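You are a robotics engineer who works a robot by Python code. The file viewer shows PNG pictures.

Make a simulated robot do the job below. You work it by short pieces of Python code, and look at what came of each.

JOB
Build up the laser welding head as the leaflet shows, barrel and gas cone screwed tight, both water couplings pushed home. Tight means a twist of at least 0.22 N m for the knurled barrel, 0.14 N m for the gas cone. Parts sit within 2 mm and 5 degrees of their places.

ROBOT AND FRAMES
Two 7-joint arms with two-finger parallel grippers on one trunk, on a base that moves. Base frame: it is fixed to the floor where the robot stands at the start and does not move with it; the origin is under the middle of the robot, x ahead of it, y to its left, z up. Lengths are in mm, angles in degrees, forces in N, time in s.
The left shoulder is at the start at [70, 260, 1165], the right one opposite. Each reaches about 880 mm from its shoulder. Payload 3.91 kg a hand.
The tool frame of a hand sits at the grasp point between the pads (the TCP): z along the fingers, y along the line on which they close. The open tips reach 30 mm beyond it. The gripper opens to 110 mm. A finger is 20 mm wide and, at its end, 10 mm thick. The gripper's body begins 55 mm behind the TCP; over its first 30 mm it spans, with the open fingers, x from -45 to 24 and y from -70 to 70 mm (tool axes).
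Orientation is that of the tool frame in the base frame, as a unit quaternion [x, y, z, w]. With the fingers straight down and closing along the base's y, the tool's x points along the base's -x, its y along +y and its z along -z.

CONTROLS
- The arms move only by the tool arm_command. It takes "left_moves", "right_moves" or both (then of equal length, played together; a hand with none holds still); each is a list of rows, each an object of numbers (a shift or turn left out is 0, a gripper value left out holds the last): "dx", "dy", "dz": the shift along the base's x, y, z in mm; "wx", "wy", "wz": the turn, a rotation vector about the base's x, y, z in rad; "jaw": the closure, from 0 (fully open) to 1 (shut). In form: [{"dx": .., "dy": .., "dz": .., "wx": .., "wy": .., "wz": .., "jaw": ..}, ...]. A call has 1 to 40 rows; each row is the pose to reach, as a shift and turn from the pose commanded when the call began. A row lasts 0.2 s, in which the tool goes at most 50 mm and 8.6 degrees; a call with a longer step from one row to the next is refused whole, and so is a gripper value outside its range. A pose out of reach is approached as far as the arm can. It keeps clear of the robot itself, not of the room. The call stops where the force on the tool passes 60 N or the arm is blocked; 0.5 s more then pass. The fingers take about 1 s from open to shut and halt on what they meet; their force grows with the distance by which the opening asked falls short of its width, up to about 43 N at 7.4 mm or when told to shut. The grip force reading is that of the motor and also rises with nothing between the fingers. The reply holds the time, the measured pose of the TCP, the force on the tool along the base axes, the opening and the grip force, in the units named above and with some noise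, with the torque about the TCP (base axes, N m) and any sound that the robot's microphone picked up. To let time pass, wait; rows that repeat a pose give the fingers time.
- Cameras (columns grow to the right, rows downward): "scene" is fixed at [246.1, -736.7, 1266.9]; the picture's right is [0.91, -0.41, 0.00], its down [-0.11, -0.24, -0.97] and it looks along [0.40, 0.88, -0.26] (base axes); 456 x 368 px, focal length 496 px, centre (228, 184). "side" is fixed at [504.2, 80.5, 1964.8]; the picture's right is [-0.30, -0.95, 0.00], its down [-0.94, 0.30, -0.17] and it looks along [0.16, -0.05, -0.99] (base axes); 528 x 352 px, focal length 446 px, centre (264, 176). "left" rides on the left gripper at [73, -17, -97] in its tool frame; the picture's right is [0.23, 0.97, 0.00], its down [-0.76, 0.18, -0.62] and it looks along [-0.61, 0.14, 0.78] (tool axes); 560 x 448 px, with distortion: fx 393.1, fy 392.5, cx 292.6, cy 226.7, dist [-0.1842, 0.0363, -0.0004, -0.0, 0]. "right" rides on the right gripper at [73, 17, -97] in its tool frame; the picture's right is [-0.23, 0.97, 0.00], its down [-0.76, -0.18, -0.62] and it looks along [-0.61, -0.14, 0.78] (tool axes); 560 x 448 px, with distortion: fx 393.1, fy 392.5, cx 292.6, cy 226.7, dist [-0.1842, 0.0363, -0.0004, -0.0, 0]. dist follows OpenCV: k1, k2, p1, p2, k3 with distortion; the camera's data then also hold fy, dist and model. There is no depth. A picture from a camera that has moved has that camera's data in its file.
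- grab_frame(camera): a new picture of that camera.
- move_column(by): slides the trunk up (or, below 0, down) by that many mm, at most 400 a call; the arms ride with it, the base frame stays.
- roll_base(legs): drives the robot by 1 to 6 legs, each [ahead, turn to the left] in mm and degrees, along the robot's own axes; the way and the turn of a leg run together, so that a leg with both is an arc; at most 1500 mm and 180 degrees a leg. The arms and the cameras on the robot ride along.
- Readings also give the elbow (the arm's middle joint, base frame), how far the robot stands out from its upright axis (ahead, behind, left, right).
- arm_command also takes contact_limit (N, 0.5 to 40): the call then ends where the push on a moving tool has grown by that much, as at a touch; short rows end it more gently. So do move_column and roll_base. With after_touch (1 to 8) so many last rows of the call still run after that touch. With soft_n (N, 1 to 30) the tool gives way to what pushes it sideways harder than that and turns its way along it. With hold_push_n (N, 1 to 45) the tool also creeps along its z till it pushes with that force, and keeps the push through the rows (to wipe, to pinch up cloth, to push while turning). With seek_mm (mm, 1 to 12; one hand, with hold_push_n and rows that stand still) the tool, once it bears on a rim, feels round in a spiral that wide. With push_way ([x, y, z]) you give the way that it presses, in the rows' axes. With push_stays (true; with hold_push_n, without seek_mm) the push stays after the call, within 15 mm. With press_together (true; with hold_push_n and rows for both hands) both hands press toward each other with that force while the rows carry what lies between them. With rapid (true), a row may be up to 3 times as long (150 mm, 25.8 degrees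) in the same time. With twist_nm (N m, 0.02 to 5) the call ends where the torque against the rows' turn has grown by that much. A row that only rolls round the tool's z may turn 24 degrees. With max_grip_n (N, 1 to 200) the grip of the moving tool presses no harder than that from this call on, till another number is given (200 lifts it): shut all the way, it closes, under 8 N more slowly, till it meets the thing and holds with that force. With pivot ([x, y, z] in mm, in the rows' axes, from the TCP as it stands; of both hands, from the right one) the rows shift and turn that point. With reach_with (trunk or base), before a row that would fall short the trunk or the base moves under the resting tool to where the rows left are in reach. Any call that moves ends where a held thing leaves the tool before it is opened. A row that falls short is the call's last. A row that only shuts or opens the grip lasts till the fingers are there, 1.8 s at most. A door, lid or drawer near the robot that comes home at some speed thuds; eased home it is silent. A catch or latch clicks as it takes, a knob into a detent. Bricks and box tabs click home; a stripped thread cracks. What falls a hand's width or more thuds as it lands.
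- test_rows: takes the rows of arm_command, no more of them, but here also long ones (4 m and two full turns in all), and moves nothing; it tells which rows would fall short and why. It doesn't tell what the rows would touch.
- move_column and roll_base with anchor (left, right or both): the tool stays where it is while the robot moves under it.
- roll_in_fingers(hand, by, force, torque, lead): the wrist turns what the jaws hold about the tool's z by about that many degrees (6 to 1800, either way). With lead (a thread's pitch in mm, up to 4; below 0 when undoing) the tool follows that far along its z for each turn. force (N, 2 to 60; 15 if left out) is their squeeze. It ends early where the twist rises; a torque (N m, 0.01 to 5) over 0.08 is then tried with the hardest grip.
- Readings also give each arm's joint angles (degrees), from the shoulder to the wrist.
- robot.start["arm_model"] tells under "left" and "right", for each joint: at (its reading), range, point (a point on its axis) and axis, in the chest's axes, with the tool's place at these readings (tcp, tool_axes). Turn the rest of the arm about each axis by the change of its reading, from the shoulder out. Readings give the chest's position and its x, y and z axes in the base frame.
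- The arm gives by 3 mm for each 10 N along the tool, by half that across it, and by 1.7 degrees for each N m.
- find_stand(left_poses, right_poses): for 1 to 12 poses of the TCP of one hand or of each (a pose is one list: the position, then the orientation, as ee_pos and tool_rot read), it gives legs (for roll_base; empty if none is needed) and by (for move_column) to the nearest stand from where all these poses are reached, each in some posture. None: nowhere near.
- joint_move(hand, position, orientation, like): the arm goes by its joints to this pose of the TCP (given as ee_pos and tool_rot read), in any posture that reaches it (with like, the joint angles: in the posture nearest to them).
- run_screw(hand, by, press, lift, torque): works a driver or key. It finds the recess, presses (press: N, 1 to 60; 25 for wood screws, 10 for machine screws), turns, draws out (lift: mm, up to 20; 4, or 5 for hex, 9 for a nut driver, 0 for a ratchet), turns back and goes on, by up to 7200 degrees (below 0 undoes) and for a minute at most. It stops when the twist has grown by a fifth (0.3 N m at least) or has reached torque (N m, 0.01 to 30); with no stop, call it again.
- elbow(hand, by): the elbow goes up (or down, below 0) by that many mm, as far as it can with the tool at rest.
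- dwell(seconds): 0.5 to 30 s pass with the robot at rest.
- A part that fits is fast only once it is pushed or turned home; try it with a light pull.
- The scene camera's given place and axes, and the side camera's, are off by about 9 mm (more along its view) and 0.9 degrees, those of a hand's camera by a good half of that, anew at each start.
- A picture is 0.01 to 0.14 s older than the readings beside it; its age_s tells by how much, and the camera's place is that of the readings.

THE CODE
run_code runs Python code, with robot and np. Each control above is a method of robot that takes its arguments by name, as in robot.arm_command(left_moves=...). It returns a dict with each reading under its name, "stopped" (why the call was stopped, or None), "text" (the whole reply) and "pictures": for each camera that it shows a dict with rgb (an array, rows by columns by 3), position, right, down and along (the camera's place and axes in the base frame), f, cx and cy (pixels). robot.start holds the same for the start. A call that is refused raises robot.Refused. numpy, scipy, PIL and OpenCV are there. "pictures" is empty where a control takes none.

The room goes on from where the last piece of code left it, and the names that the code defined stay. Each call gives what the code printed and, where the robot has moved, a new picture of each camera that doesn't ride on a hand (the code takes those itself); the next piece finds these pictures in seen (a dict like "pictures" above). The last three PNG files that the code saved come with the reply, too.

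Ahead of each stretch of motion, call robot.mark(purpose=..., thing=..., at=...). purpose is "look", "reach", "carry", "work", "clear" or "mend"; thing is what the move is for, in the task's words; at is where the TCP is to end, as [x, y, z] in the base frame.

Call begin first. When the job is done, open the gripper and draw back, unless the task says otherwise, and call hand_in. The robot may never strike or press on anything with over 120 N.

Request:
begin()

```text
The code runs in /workdir/runs/start0.
time: 0.0
left_ee_pos: [558.3, 297.2, 1181.0]
left_tool_rot: [-0.001, 1.0, 0.0, 0.001]
left_contact_force: [-0.1, 0.8, -0.7]
left_torque: [0.01, -0.04, -0.01]
left_finger_gap: 109.9
left_finger_force: 0.0
left_joint angles: [138.5, 22.4, -130.8, 78.6, -83.6, 46.2, 132.3]
left_elbow: [322.5, 384.6, 1419.8]
right_ee_pos: [300.1, -102.5, 1143.8]
right_tool_rot: [-0.001, 1.0, 0.0, 0.0]
right_contact_force: [0.4, -0.3, -0.7]
right_torque: [0.0, 0.01, -0.05]
right_finger_gap: 109.9
right_finger_force: 0.0
right_joint angles: [124.8, 16.7, -68.8, 136.0, -83.6, 44.7, -141.7]
right_elbow: [366.8, -342.2, 1386.3]
trunk travel left (down, up): [-675.0, 265.0]
robot x, y, heading: [1.0, 0.2, -0.4]
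stands out: [612.0, 284.0, 466.0, 420.0]
chest position: [-1.0, 0.4, 1164.7]
chest axes: [[1.0, 0.0, -0.0002], [0.0, 1.0, -0.0001], [0.0002, 0.0001, 1.0]]
at 0 s; pictures: scene, side
```

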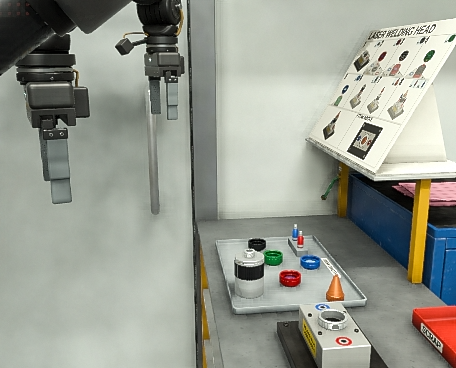

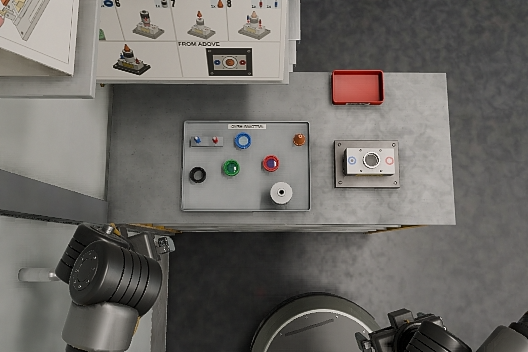

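```python
import numpy as np, cv2
from PIL import Image
print(robot.start.keys())
P={}
for c in ['scene','side','left','right']:
    r=robot.grab_frame(camera=c)
    p=r['pictures'][c]; P[c]=p
    print(c,{k:v for k,v in p.items() if k!='rgb'})
def up(a,s=3,box=None):
    if box: a=a[box[1]:box[3],box[0]:box[2]]
    return cv2.resize(np.ascontiguousarray(a),None,fx=s,fy=s,interpolation=cv2.INTER_CUBIC)
Image.fromarray(up(P['scene']['rgb'],6,(296,10,456,190))).save('a.png')
Image.fromarray(up(P['left']['rgb'],2)).save('b.png')
Image.fromarray(up(P['right']['rgb'],2)).save('c.png')
print(robot.start['arm_model'])
```

```text
dict_keys(['stopped', 'text', 'time', 'left_ee_pos', 'left_tool_rot', 'left_contact_force', 'left_torque', 'left_finger_gap', 'left_finger_force', 'left_joint angles', 'left_elbow', 'right_ee_pos', 'right_tool_rot', 'right_contact_force', 'right_torque', 'right_finger_gap', 'right_finger_force', 'right_joint angles', 'right_elbow', 'trunk travel left (down, up)', 'robot x, y, heading', 'stands out', 'chest position', 'chest axes', 'pictures', 'arm_model'])
scene {'position': array([ 246.1, -736.7, 1266.9]), 'right': array([ 0.9102, -0.4141,  0.    ]), 'down': array([-0.1069, -0.2351, -0.9661]), 'along': array([ 0.4001,  0.8794, -0.2582]), 'f': 496.2, 'cx': 228.0, 'cy': 184.0, 'age_s': 0.078}
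side {'position': array([ 504.2,   80.5, 1964.8]), 'right': array([-0.2997, -0.954 ,  0.    ]), 'down': array([-0.9408,  0.2956, -0.1661]), 'along': array([ 0.1585, -0.0498, -0.9861]), 'f': 446.0, 'cx': 264.0, 'cy': 176.0, 'age_s': 0.1}
left {'position': array([ 487.1,  281.8, 1279.3]), 'right': array([-0.2269,  0.9739, -0.001 ]), 'down': array([0.7613, 0.178 , 0.6235]), 'along': array([ 0.6074,  0.1408, -0.7818]), 'f': 393.1, 'cx': 292.6, 'cy': 226.7, 'fy': 392.5, 'dist': array([-0.1842,  0.0363, -0.0004, -0.    ,  0.    ]), 'model': 'radial', 'age_s': 0.081}
right {'position': array([ 226.2,  -86.5, 1240.9]), 'right': array([2.240e-01, 9.746e-01, 2.000e-04]), 'down': array([ 0.7615, -0.1752,  0.624 ]), 'along': array([ 0.6081, -0.1397, -0.7814]), 'f': 393.1, 'cx': 292.6, 'cy': 226.7, 'fy': 392.5, 'dist': array([-0.1842,  0.0363, -0.0004, -0.    ,  0.    ]), 'model': 'radial', 'age_s': 0.089}
{'left': {'at': [138.47, 22.38, -130.84, 78.58, -83.65, 46.2, 132.33], 'range': [[-66.0, 170.0], [-23.0, 147.0], [-147.0, 147.0], [2.0, 144.0], [-84.0, 84.0], [-115.0, 115.0], [-172.0, 172.0]], 'point': [[69.8, 187.7, 0.1], [69.8, 260.1, 0.1], [139.4, 303.3, 78.7], [322.9, 382.4, 255.3], [520.3, 256.7, 260.0], [558.0, 298.0, 206.3], [558.0, 298.0, 151.3]], 'axis': [[0.0, -1.0, -0.0001], [-0.7487, 0.0, 0.6629], [-0.6129, -0.3807, -0.6924], [0.4014, 0.6047, -0.6879], [-0.466, -0.5117, -0.7218], [-0.7392, 0.6735, -0.0002], [-0.0002, 0.0001, 1.0]], 'slides': [False, False, False, False, False, False, False], 'tcp': [558.0, 298.0, 16.3], 'tool_axes': [[-1.0, 0.0001, -0.0002], [0.0001, 1.0, -0.0001], [0.0002, -0.0001, -1.0]]}, 'right': {'at': [124.76, 16.71, -68.78, 135.96, -83.65, 44.7, -141.72], 'range': [[-66.0, 170.0], [-23.0, 147.0], [-147.0, 147.0], [2.0, 144.0], [-84.0, 84.0], [-115.0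, 115.0], [-172.0, 172.0]], 'point': [[69.8, -187.9, 0.1], [69.8, -260.2, 0.1], [159.1, -292.9, 62.1], [367.9, -341.3, 220.7], [256.2, -135.6, 224.0], [299.0, -101.8, 168.9], [299.0, -101.9, 113.9]], 'axis': [[0.0, -1.0, -0.0001], [0.5703, 0.0, -0.8215], [0.7868, -0.2876, 0.5462], [-0.6171, -0.3467, 0.7064], [0.5568, 0.4418, 0.7034], [-0.6208, 0.7839, -0.0009], [0.0006, -0.0007, -1.0]], 'slides': [False, False, False, False, False, False, False], 'tcp': [299.1, -102.0, -21.1], 'tool_axes': [[-1.0, -0.0017, -0.0006], [-0.0017, 1.0, -0.0007], [0.0006, -0.0007, -1.0]]}}
at 0 s; pictures: a.png, b.png, c.png
```

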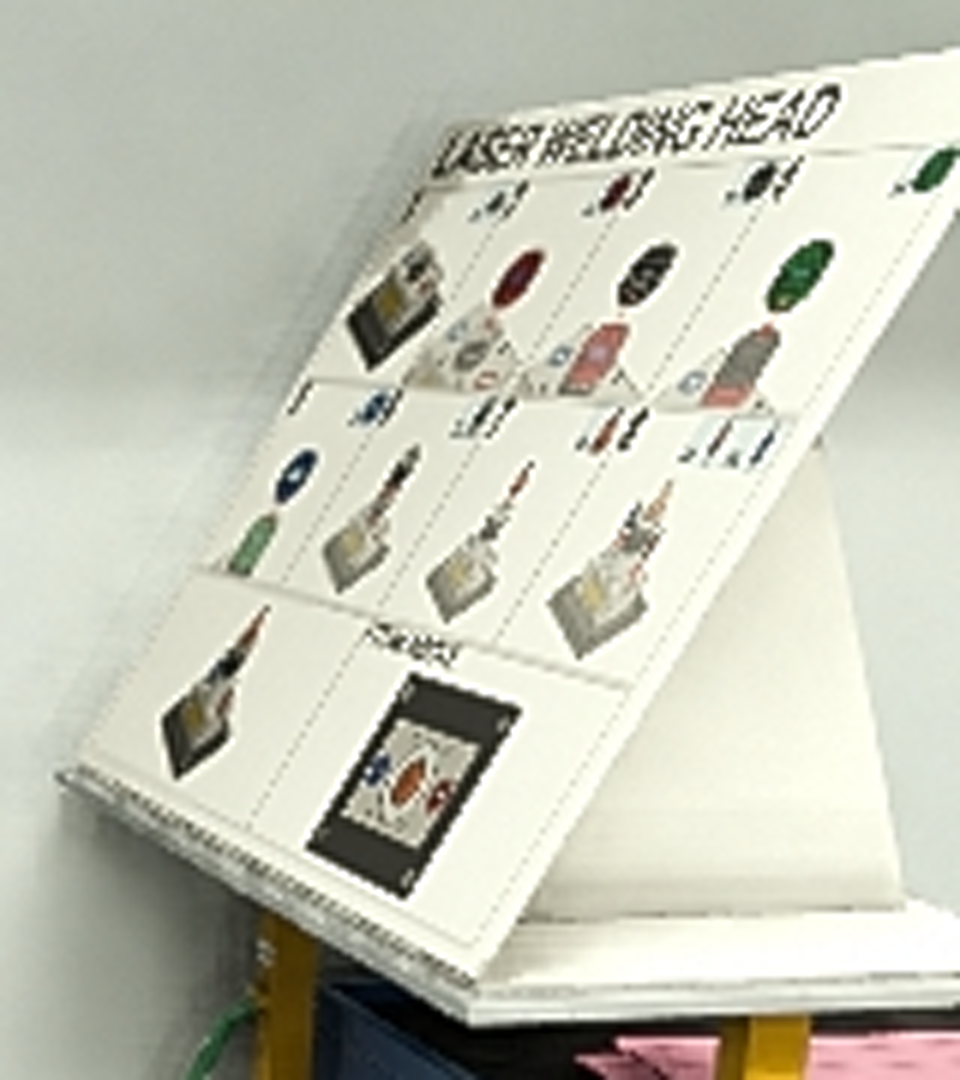

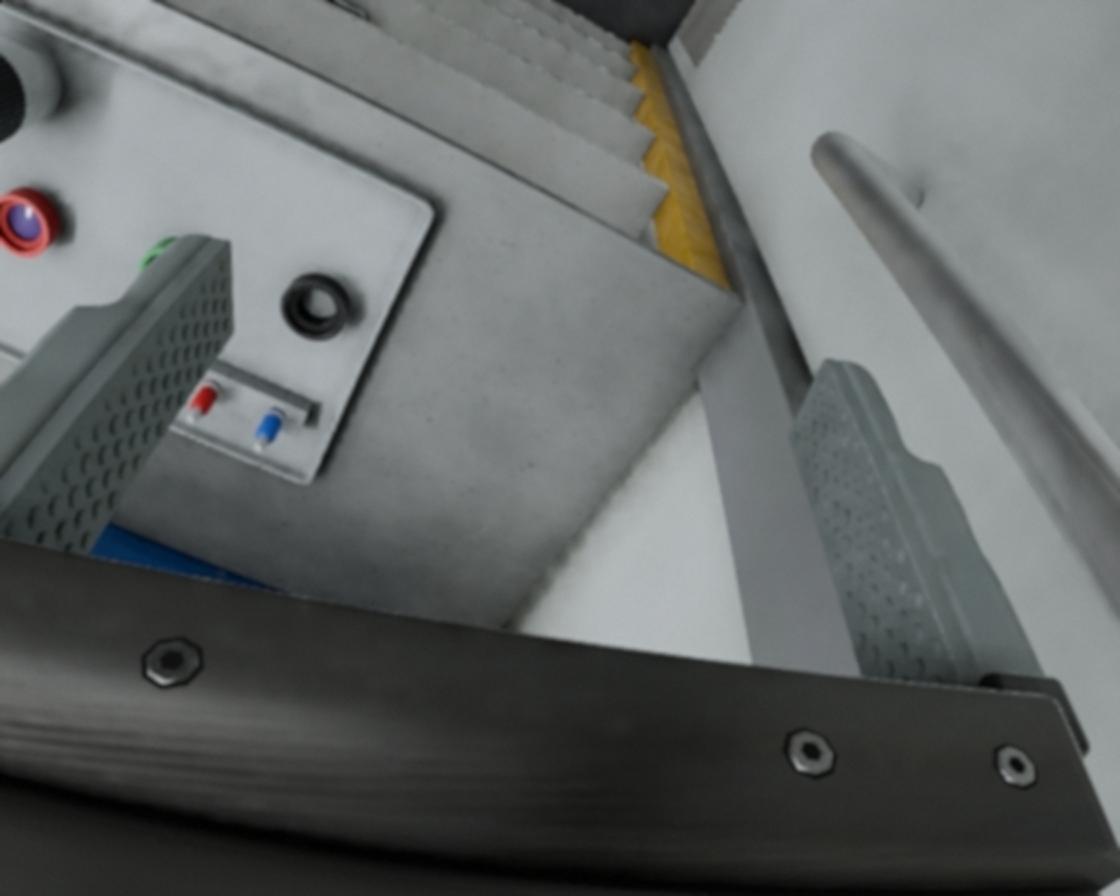

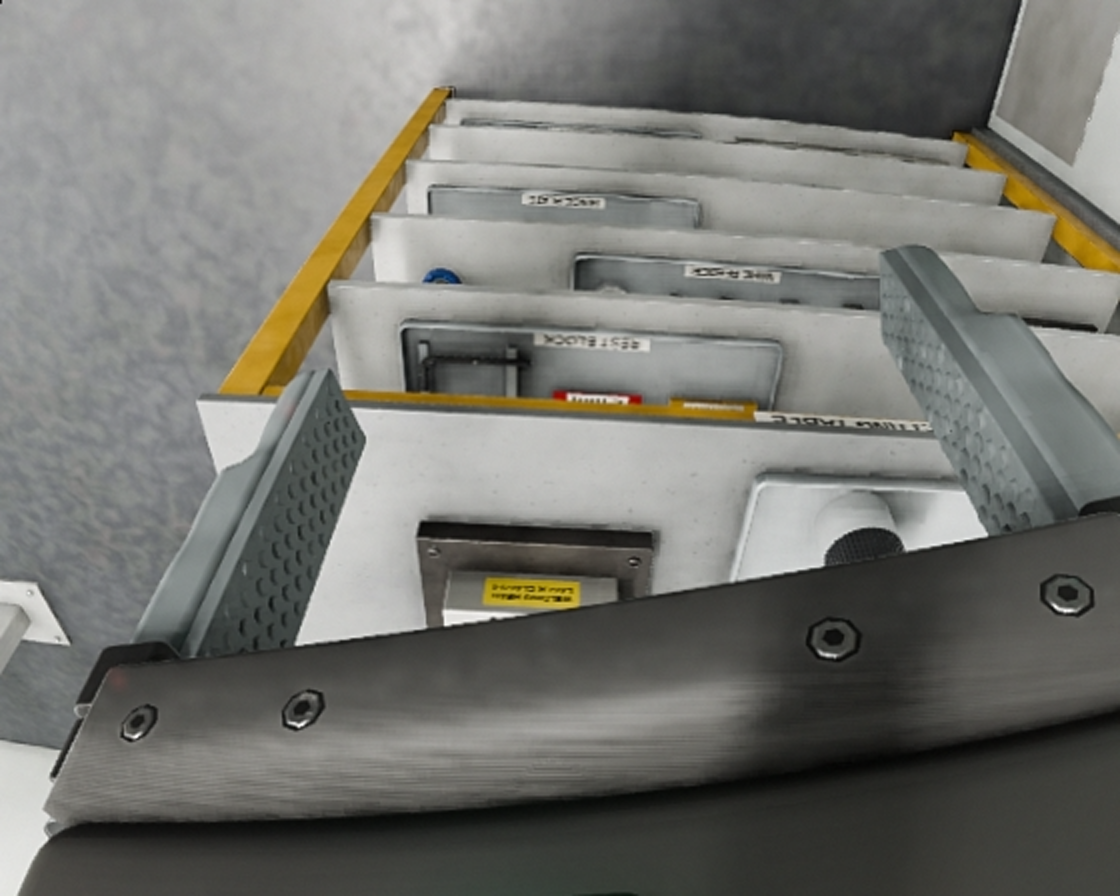

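```python
def avg(c,n=8):
    a=None
    for i in range(n):
        p=robot.grab_frame(camera=c)['pictures'][c]
        a=p['rgb'].astype(float) if a is None else a+p['rgb']
    p=dict(p); p['rgb']=np.clip(a/n+0.5,0,255).astype(np.uint8); return p
def up(a,s=3,box=None):
    if box: a=a[box[1]:box[3],box[0]:box[2]]
    return cv2.resize(np.ascontiguousarray(a),None,fx=s,fy=s,interpolation=cv2.INTER_LANCZOS4)
def sv(a,n): Image.fromarray(a).save(n)
S0=avg('scene'); T0=avg('side')
sv(up(T0['rgb'],5,(80,0,310,90)),'a.png')
sv(up(T0['rgb'],5,(170,110,410,220)),'b.png')
sv(up(S0['rgb'],6,(205,210,405,368)),'c.png')
print(robot.grab_frame(camera='side')['time'] if 'time' in robot.grab_frame(camera='side') else '')
```

```text
at 0 s; pictures: a.png, b.png, c.png
```

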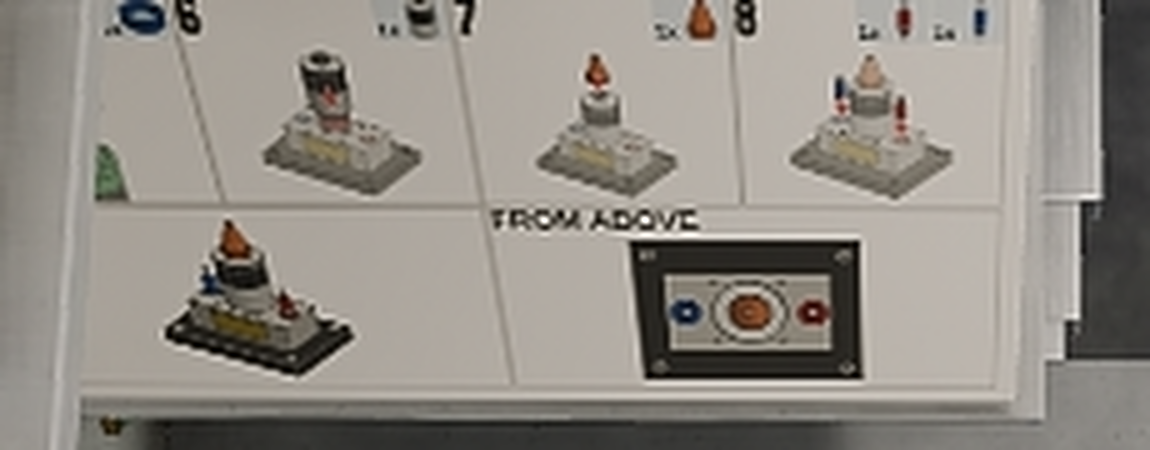

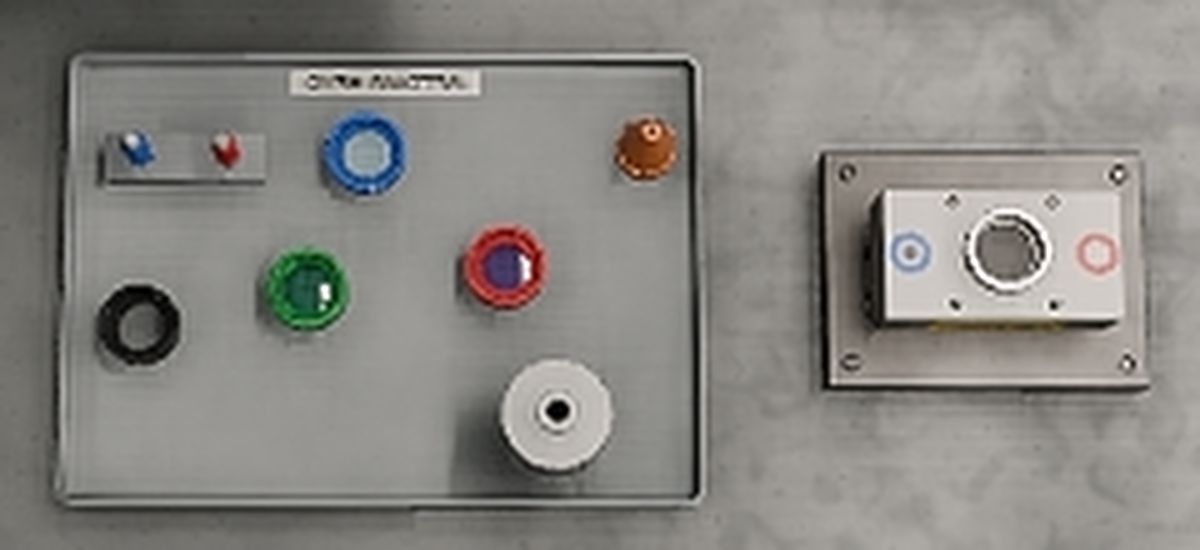

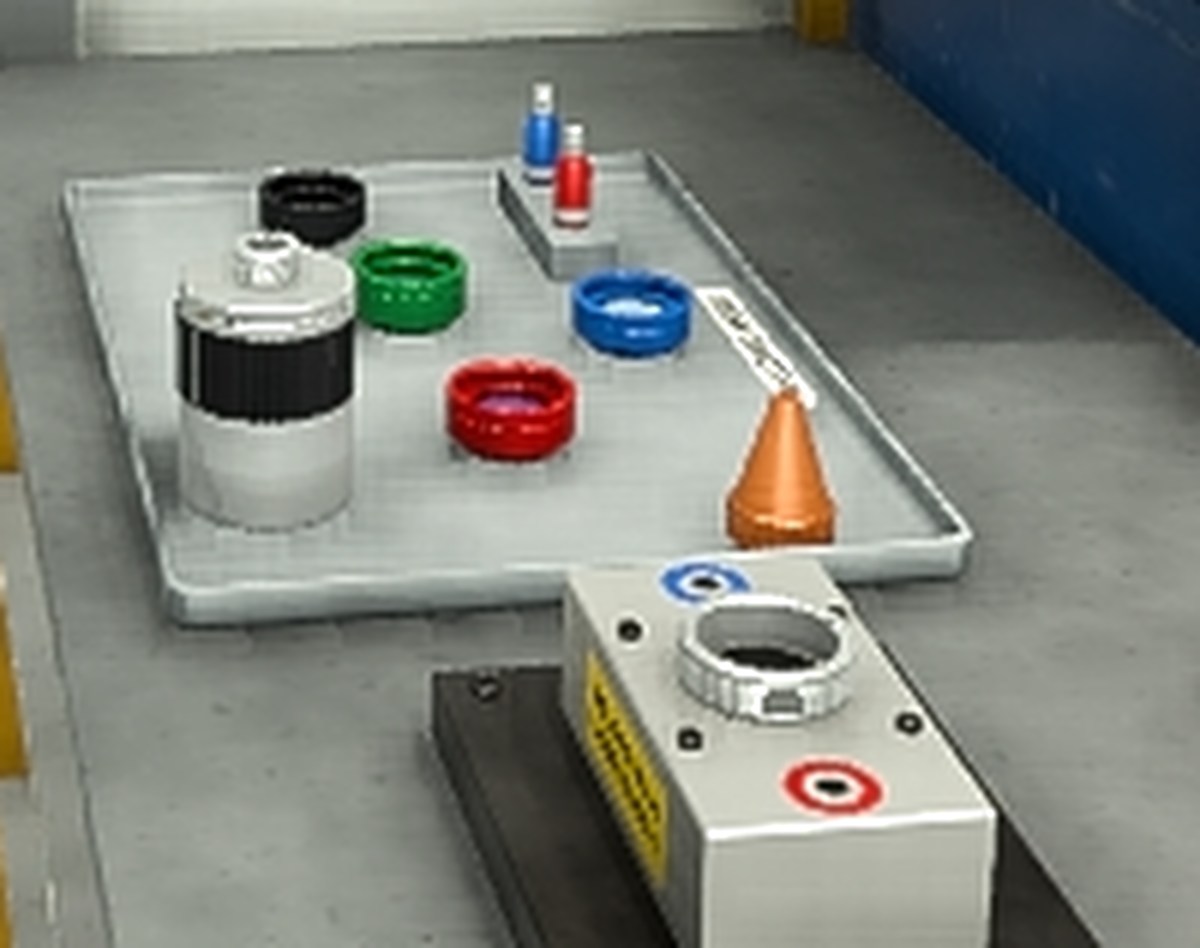

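```python
def ray(p,u,v):
    if 'dist' in p:
        K=np.array([[p['f'],0,p['cx']],[0,p['fy'],p['cy']],[0,0,1]])
        x,y=cv2.undistortPointsIter(np.array([[[u,v]]],float),K,np.array(p['dist'],float),None,None,(3,100,1e-10))[0,0]
    else:
        x,y=(u-p['cx'])/p['f'],(v-p['cy'])/p['f']
    d=x*p['right']+y*p['down']+p['along']
    return np.array(p['position'],float),d/np.linalg.norm(d)
def proj(p,X):
    X=np.atleast_2d(X)-p['position']
    x=X@p['right']/(X@p['along']); y=X@p['down']/(X@p['along'])
    if 'dist' in p:
        k1,k2,p1,p2,k3=p['dist']; r2=x*x+y*y; s=1+k1*r2+k2*r2*r2
        x,y=x*s+2*p1*x*y+p2*(r2+2*x*x), y*s+p1*(r2+2*y*y)+2*p2*x*y
    return np.c_[p['cx']+p['f']*x,p['cy']+p.get('fy',p['f'])*y]
def tri(rs):
    A=np.zeros((3,3));b=np.zeros(3)
    for o,d in rs:
        M=np.eye(3)-np.outer(d,d);A+=M;b+=M@o
    X=np.linalg.solve(A,b)
    return X,[round(float(np.linalg.norm(np.cross(X-o,d))),1) for o,d in rs]
def onz(p,u,v,z):
    o,d=ray(p,u,v); return o+d*(z-o[2])/d[2]
def Tz(x,y): return (170+(x+.5)/5-.5,110+(y+.5)/5-.5)
def Sz(x,y): return (205+(x+.5)/6-.5,210+(y+.5)/6-.5)
pts={'blueport':((910,253),(706,582)),'redport':((1097,253),(832,786)),'collar':((1008,251),(766,636)),
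'barreltop':((558,410),(267,244)),'conetip':((652,130),(788,392)),'red':((506,266),(511,384)),'green':((307,290),(409,260)),'blue':((365,153),(632,292)),'black':((138,323),(313,189)),
'cblue':((131,141),(543,88)),'ccred':((222,141),(574,128)),'bodycorner':((1121,319),(706,830)),'bodycorner2':((1121,191),(993,810)),'plate':((826,386),(433,674)),'tray1':((702,500),(172,592)),'tray2':((700,58),(968,533)),'tray3':((60,498),(64,185))}
X0={}
for k,(t,s) in pts.items():
    X,e=tri([ray(T0,*Tz(*t)),ray(S0,*Sz(*s))]); X0[k]=X; print(k,X.round(1),e)
src=np.float32([[296+435/6,10+120/6],[296+1030/6,10+35/6],[296+475/6,10+985/6],[296+75/6,10+765/6]])
dst=np.float32([[20,20],[1180,20],[1180,980],[20,980]])
H=cv2.getPerspectiveTransform(src,dst)
sv(cv2.warpPerspective(S0['rgb'],H,(1200,1000),flags=cv2.INTER_LANCZOS4),'a.png')
```

```text
blueport [ 649.  -188.7  900.3] [0.4, 0.4]
redport [ 621.6 -275.4  900.6] [0.3, 0.3]
collar [ 634.6 -231.6  911.1] [0.8, 0.8]
barreltop [6.235e+02 6.000e-01 9.231e+02] [0.5, 0.5]
conetip [747.4 -89.7 889.6] [0.2, 0.2]
red [708.5  -1.6 862. ] [0.0, 0.0]
green [727.1  97.4 862.6] [0.5, 0.5]
blue [786.8  48.8 859.1] [0.3, 0.3]
black [736.6 184.1 856.3] [0.7, 0.7]
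cblue [818.7 158.6 892.3] [0.1, 0.1]
ccred [804.9 115.6 893. ] [0.0, 0.0]
bodycorner [ 587.9 -276.   899.1] [0.7, 0.7]
bodycorner2 [ 647.2 -297.3  900.7] [0.5, 0.5]
plate [ 602.8 -136.5  858.1] [0.1, 0.1]
tray1 [565.8 -59.2 851.5] [1.7, 1.7]
tray2 [ 783.4 -130.2  856. ] [0.4, 0.4]
tray3 [663.5 247.3 847.3] [1.8, 1.8]
at 0 s; pictures: a.png
```

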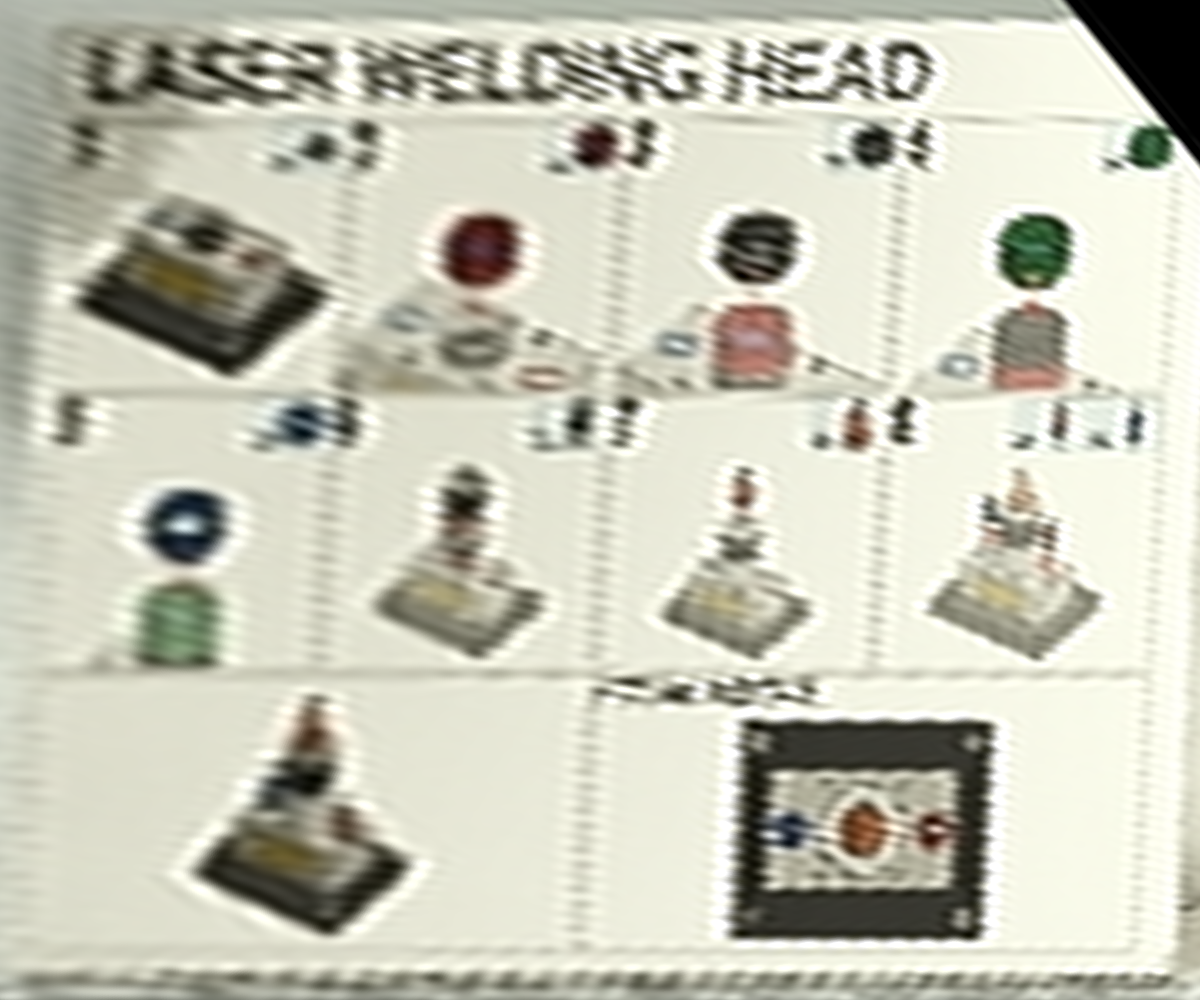

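```python
sv(up(T0['rgb'],3),'a.png'); sv(up(S0['rgb'],3),'b.png')
th=np.arctan2(-0.2997,0.954)
U=np.array([np.cos(th),np.sin(th),0]);V=np.array([-np.sin(th),np.cos(th),0])
def uv(X): return np.array([X@U,X@V,X[2]])
for k,X in X0.items(): print(k,uv(X).round(1))
for k,(t,s) in {'shelfcorner':((288,83),(374,179)),'leafletcorner':((283,80),(375,173)),'benchcorner':((108,224),(199,222)),'handlebot':((52,276),(155,212))}.items():
    X,e=tri([ray(T0,*t),ray(S0,*s)]); print(k,X.round(),uv(X).round(),e)
print(uv(onz(T0,280,226,840)),uv(onz(T0,455,224,840)))
```

```text
blueport [675.7  14.5 900.3]
redport [675.5 -76.5 900.6]
collar [674.9 -30.7 911.1]
barreltop [594.7 187.5 923.1]
conetip [740.  138.5 889.6]
red [676.4 210.8 862. ]
green [664.5 310.8 862.6]
blue [736.  282.4 859.1]
black [647.6 396.5 856.3]
cblue [733.5 396.6 892.3]
ccred [733.3 351.5 893. ]
bodycorner [643.5 -87.1 899.1]
bodycorner2 [706.6 -89.7 900.7]
plate [616.   50.5 858.1]
tray1 [557.6 113.1 851.5]
tray2 [786.4 110.6 856. ]
tray3 [558.9 434.8 847.3]
shelfcorner [ 829.  -76. 1051.] [ 813.  176. 1051.] [0.6, 0.6]
leafletcorner [ 837.  -67. 1059.] [ 818.  187. 1059.] [0.4, 0.4]
benchcorner [691. 437. 827.] [528. 624. 827.] [3.6, 3.6]
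handlebot [614. 606. 815.] [404. 762. 815.] [8.8, 8.8]
[519.12364102 187.75039046 840.        ] [ 524.12417541 -251.86293255  840.        ]
at 0 s; pictures: a.png, b.png
```

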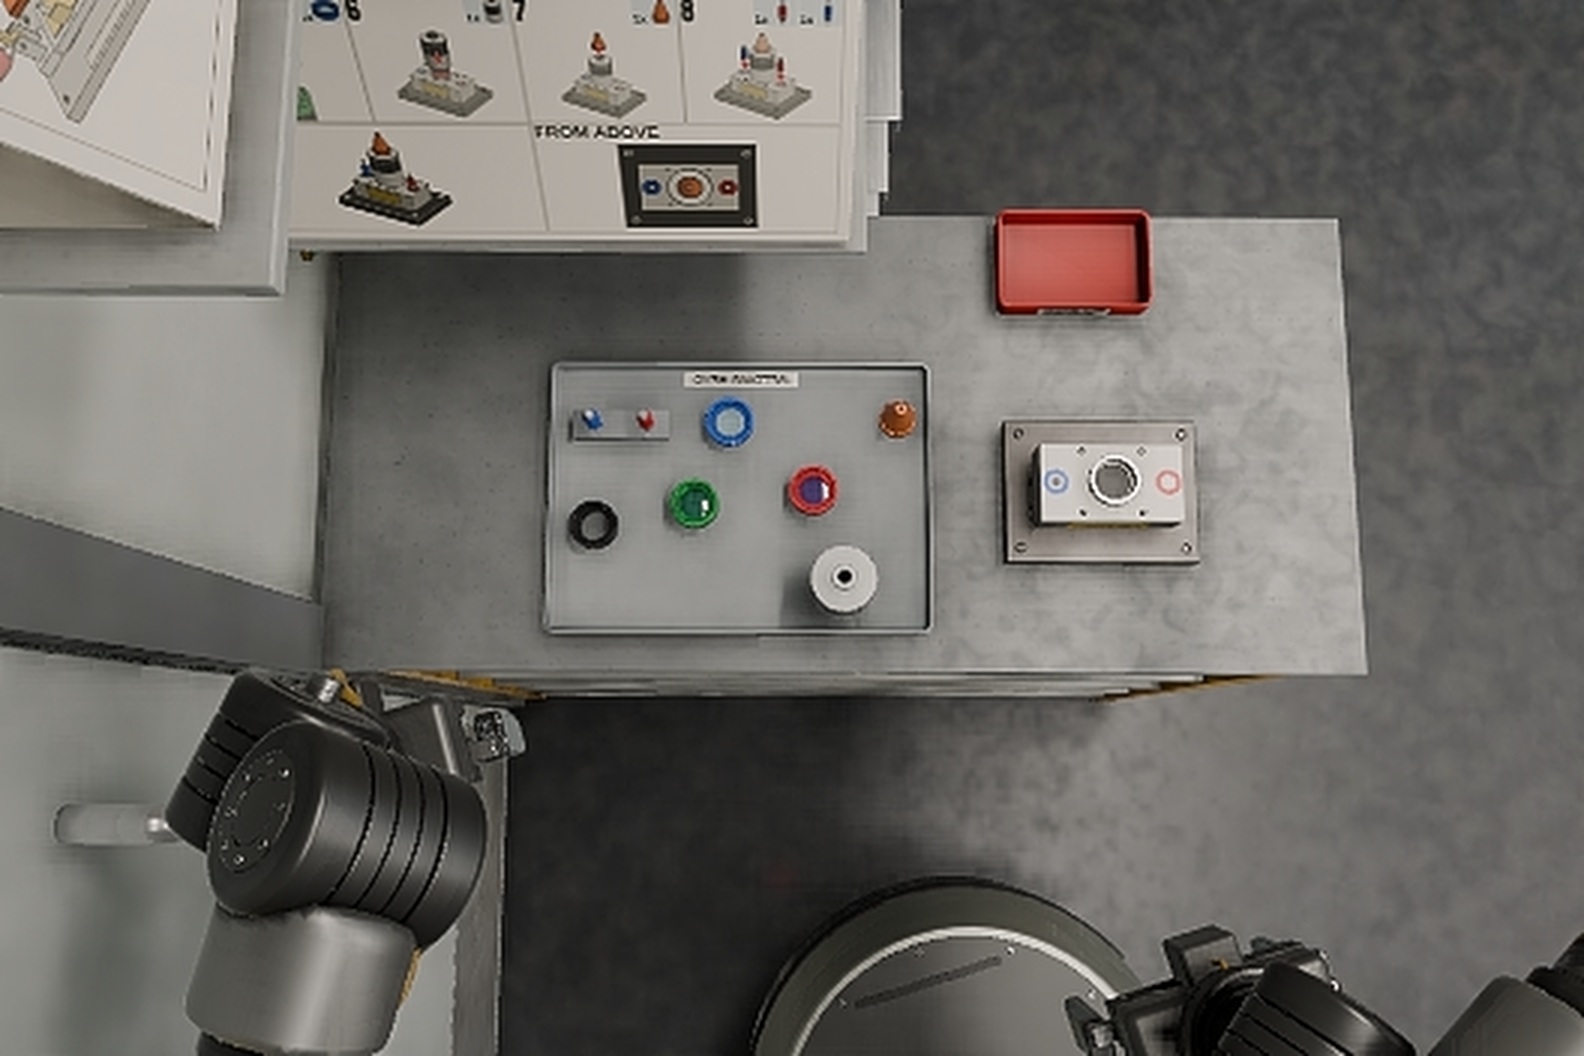

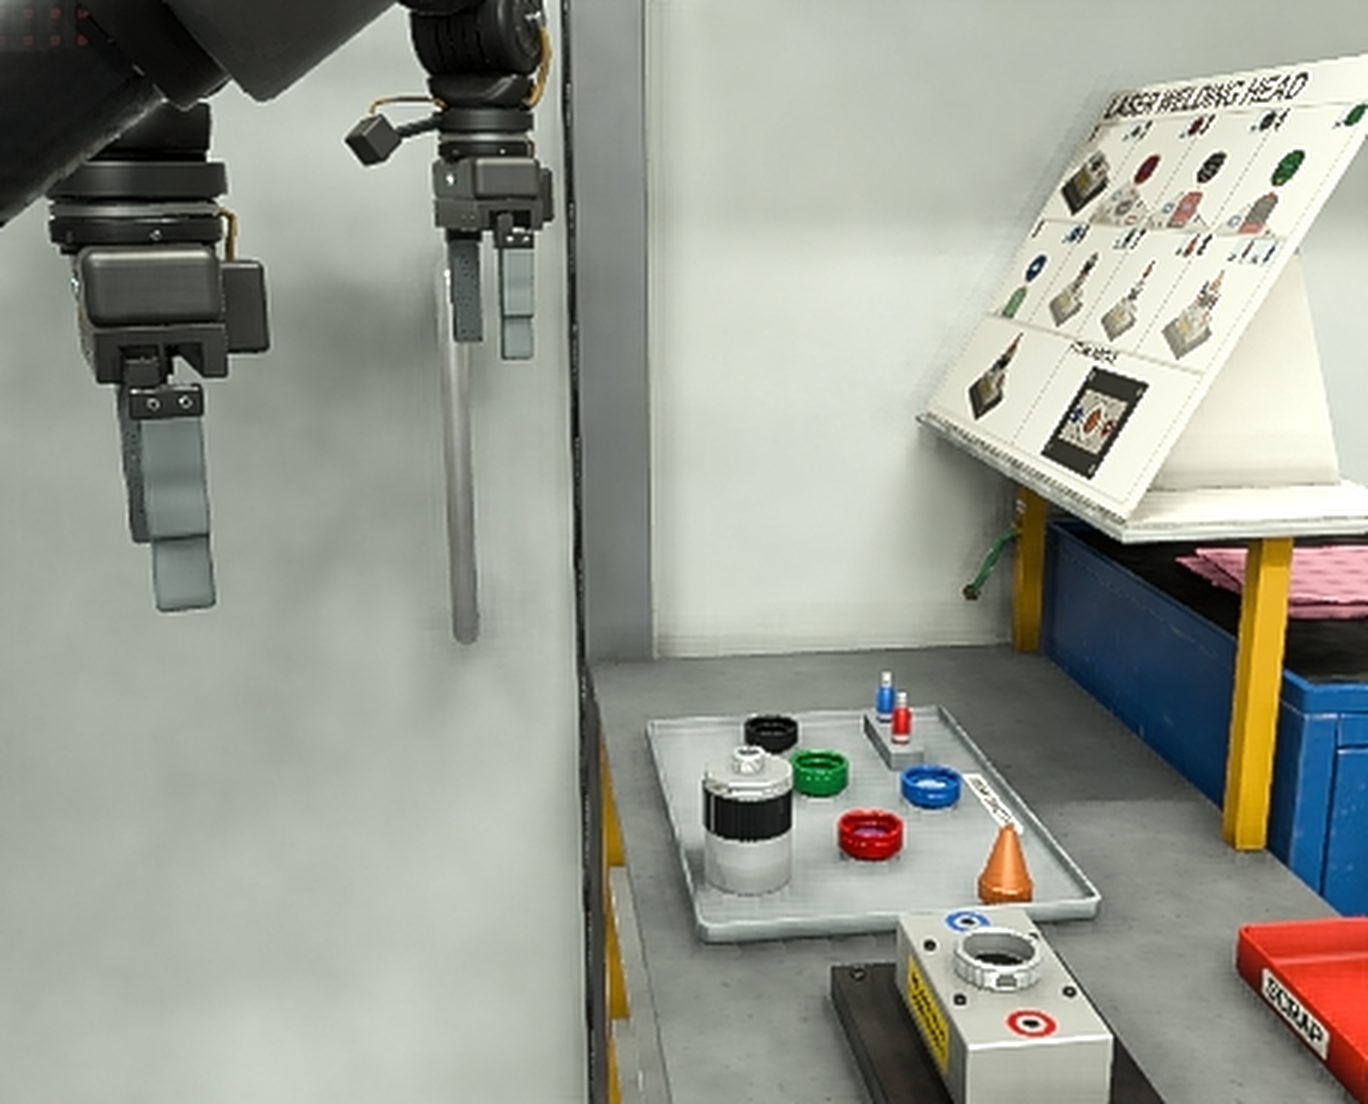

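```python
from scipy.spatial.transform import Rotation as Rot
L0=avg('left',4); R0=avg('right',4)
def B(u,v,z): return u*U+v*V+np.array([0,0,z])
def show(r,keys=('time','stopped','left_ee_pos','left_tool_rot','left_contact_force','left_torque','left_finger_gap','left_finger_force','left_joint angles')):
    print(r['text'])
robot.mark(purpose='reach',thing='red lens ring on the tray',at=[float(x) for x in B(759,186,1181).round()])
r=robot.roll_base(legs=[[0,-26],[160,0]])
show(r)
L1=avg('left',4); R1=avg('right',4)
sv(up(L1['rgb'],2),'a.png'); sv(up(R1['rgb'],2),'b.png')
```

```text
time: 3.4
left_ee_pos: [773.9, -47.4, 1180.6]
left_tool_rot: [0.225, 0.974, 0.0, 0.0]
left_contact_force: [-0.6, 0.7, 0.2]
left_torque: [0.01, 0.0, -0.01]
left_finger_gap: 109.9
left_finger_force: 0.0
left_joint angles: [138.4, 22.4, -130.8, 78.6, -83.7, 46.2, 132.3]
left_elbow: [601.4, 133.1, 1420.7]
right_ee_pos: [366.8, -290.7, 1144.6]
right_tool_rot: [0.224, 0.974, -0.001, 0.0]
right_contact_force: [-0.2, 0.5, 0.7]
right_torque: [-0.02, -0.01, 0.01]
right_finger_gap: 109.9
right_finger_force: 0.0
right_joint angles: [124.8, 16.7, -68.8, 135.9, -83.7, 44.8, -141.8]
right_elbow: [326.3, -537.8, 1384.2]
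trunk travel left (down, up): [-675.0, 265.0]
robot x, y, heading: [145.6, -70.9, -26.1]
stands out: [611.0, 284.0, 466.0, 420.0]
chest position: [142.5, -68.8, 1164.9]
chest axes: [[0.8992, -0.4376, 0.0011], [0.4376, 0.8992, 0.0], [-0.001, 0.0005, 1.0]]
at 3 s; pictures: scene, side, a.png, b.png
```

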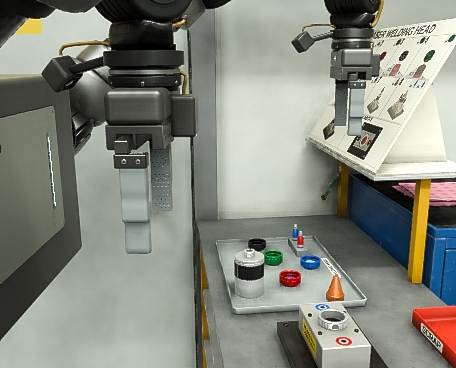

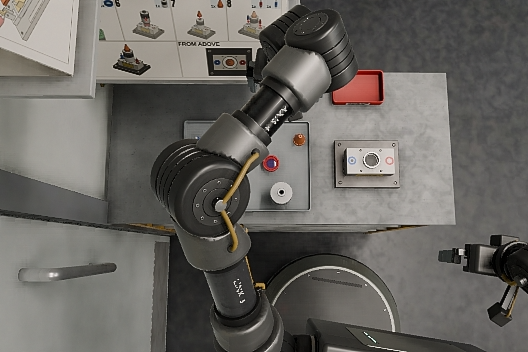

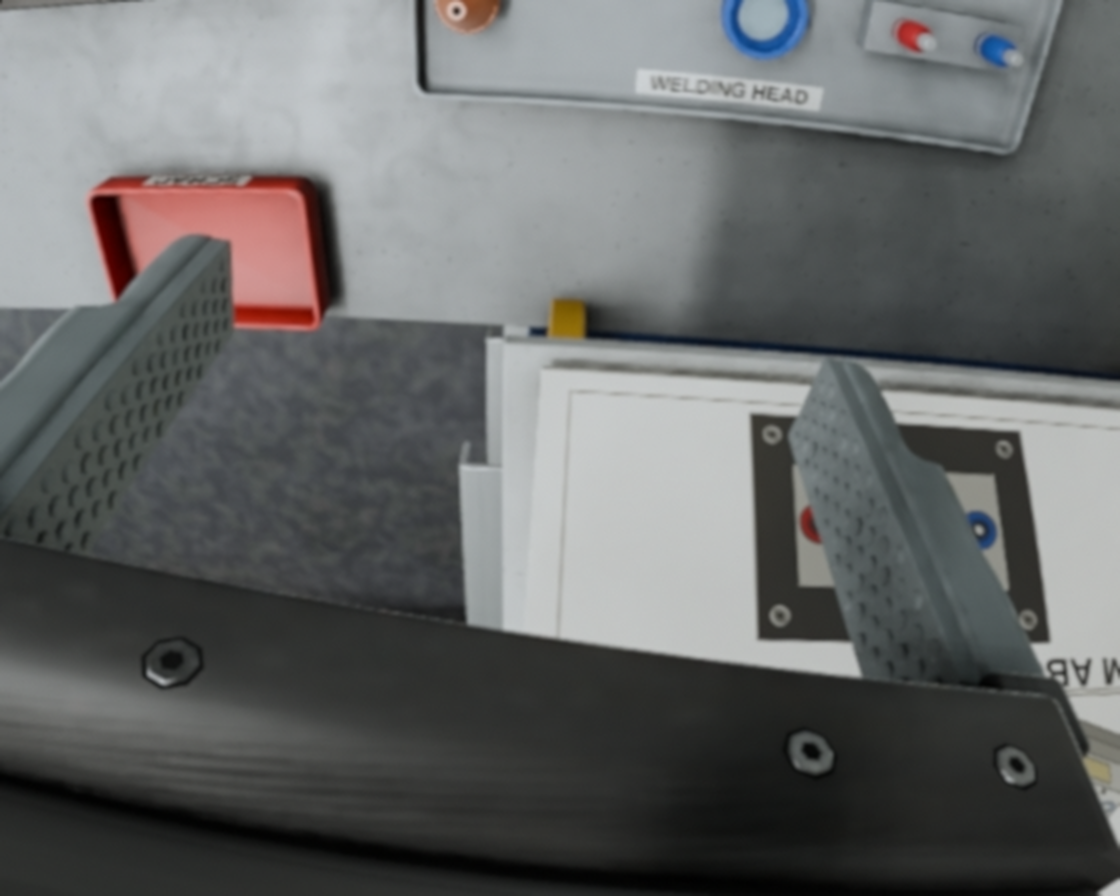

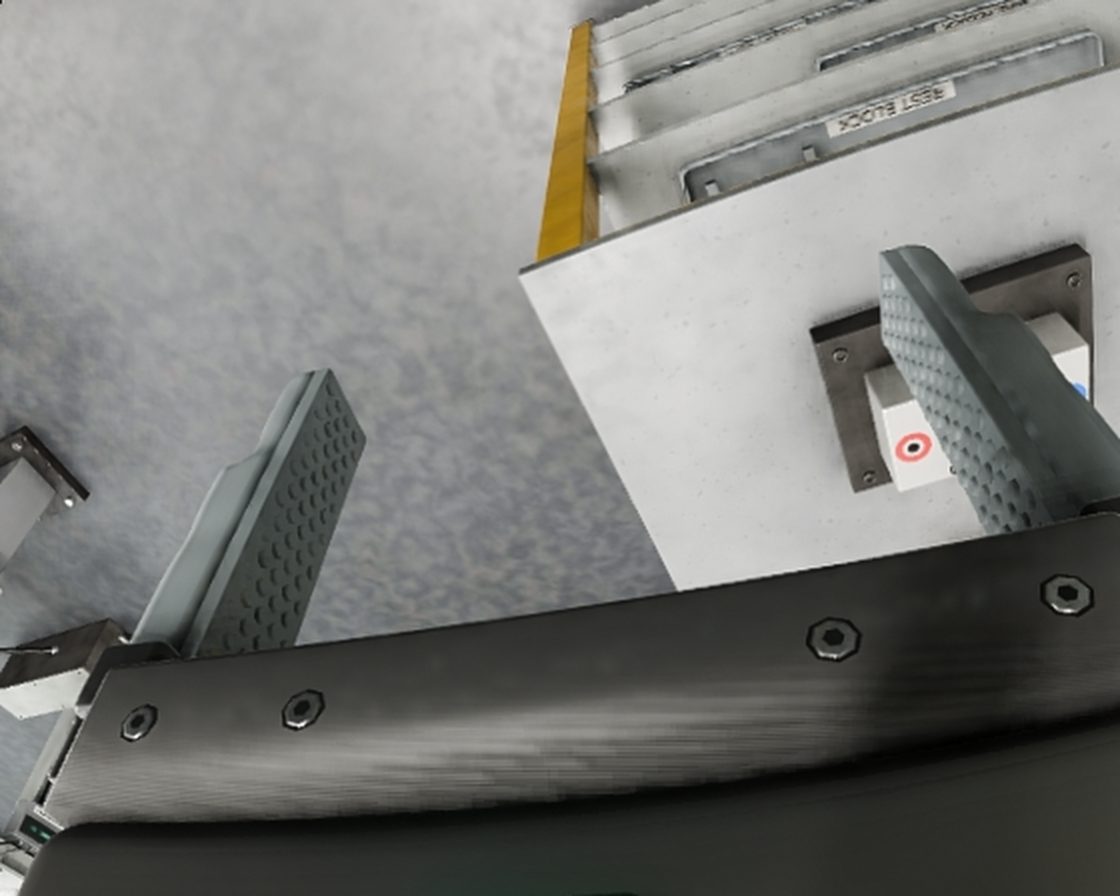

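```python
last=r
g=robot.grab_frame(camera='left'); print({k:v for k,v in g.items() if k!='pictures'})
for i in range(5):
    p=robot.grab_frame(camera='left')['pictures']['left']; print(p['position'],p['along'],p['right'])
RD=Rot.from_quat([0,1,0,0])
def ori(yaw): # yaw in bench frame
    return Rot.from_euler('z',np.degrees(th)+yaw,degrees=True)*RD
def row(p0,R0_,p,R,jaw=None):
    d=np.array(p)-p0; w=(R*R0_.inv()).as_rotvec()
    o=dict(dx=float(d[0]),dy=float(d[1]),dz=float(d[2]),wx=float(w[0]),wy=float(w[1]),wz=float(w[2]))
    if jaw is not None: o['jaw']=float(jaw)
    return o
p0=np.array(last['left_ee_pos']);Rc=Rot.from_quat(last['left_tool_rot'])
for yaw in (0,-30,-90,90):
    seq=[(676,211,1000),(676,211,877),(676,211,1000),(675,-31,1000),(675,-31,945),(675,-31,1060),(647,396,1000),(647,396,877),(733,397,900),(740,138,1000),(740,138,880),(675,-76,1060),(675,-76,940)]
    t=robot.test_rows(left_moves=[row(p0,Rc,B(*s),ori(yaw)) for s in seq]); print(yaw,t['text'])
S1=avg('scene');T1=avg('side')
sv(up(S1['rgb'],6,(30,20,210,265)),'a.png');sv(up(S1['rgb'],8,(280,10,400,150)),'b.png');sv(up(T1['rgb'],8,(425,225,528,330)),'c.png')
```

```text
{'stopped': None, 'text': 'taken', 'taken': ''}
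[ 702.1  -28.7 1280.1] [ 0.6086 -0.1387 -0.7813] [ 2.215e-01  9.752e-01 -6.000e-04]
[ 702.1  -28.7 1280.1] [ 0.6086 -0.1387 -0.7813] [ 2.215e-01  9.752e-01 -6.000e-04]
[ 702.1  -28.7 1280.1] [ 0.6086 -0.1387 -0.7813] [ 2.215e-01  9.752e-01 -6.000e-04]
[ 702.1  -28.7 1280.1] [ 0.6086 -0.1387 -0.7813] [ 2.215e-01  9.752e-01 -6.000e-04]
[ 702.1  -28.7 1280.1] [ 0.6086 -0.1387 -0.7813] [ 2.215e-01  9.752e-01 -6.000e-04]
0 left hand would fall short: row 4, 5, 6, 7, 12, 13 (row 4: joint 5, 7 at its end (1 is at the shoulder); short by 192.0 mm and 0.0 degrees; another posture of the arm reaches the last pose; with reach_with the robot looks for a place from which the rows are in reach)
-30 every row is in reach
-90 every row is in reach
90 left hand would fall short: row 1, 2, 3, 4, 5, 6, 7, 8, 9, 10, 11, 12, 13 (row 1: joint 5, 7 at its end (1 is at the shoulder); short by 138.0 mm and 69.0 degrees; another posture of the arm reaches the last pose; with reach_with the robot looks for a place from which the rows are in reach)
at 3 s; pictures: scene, side, a.png, b.png, c.png
```

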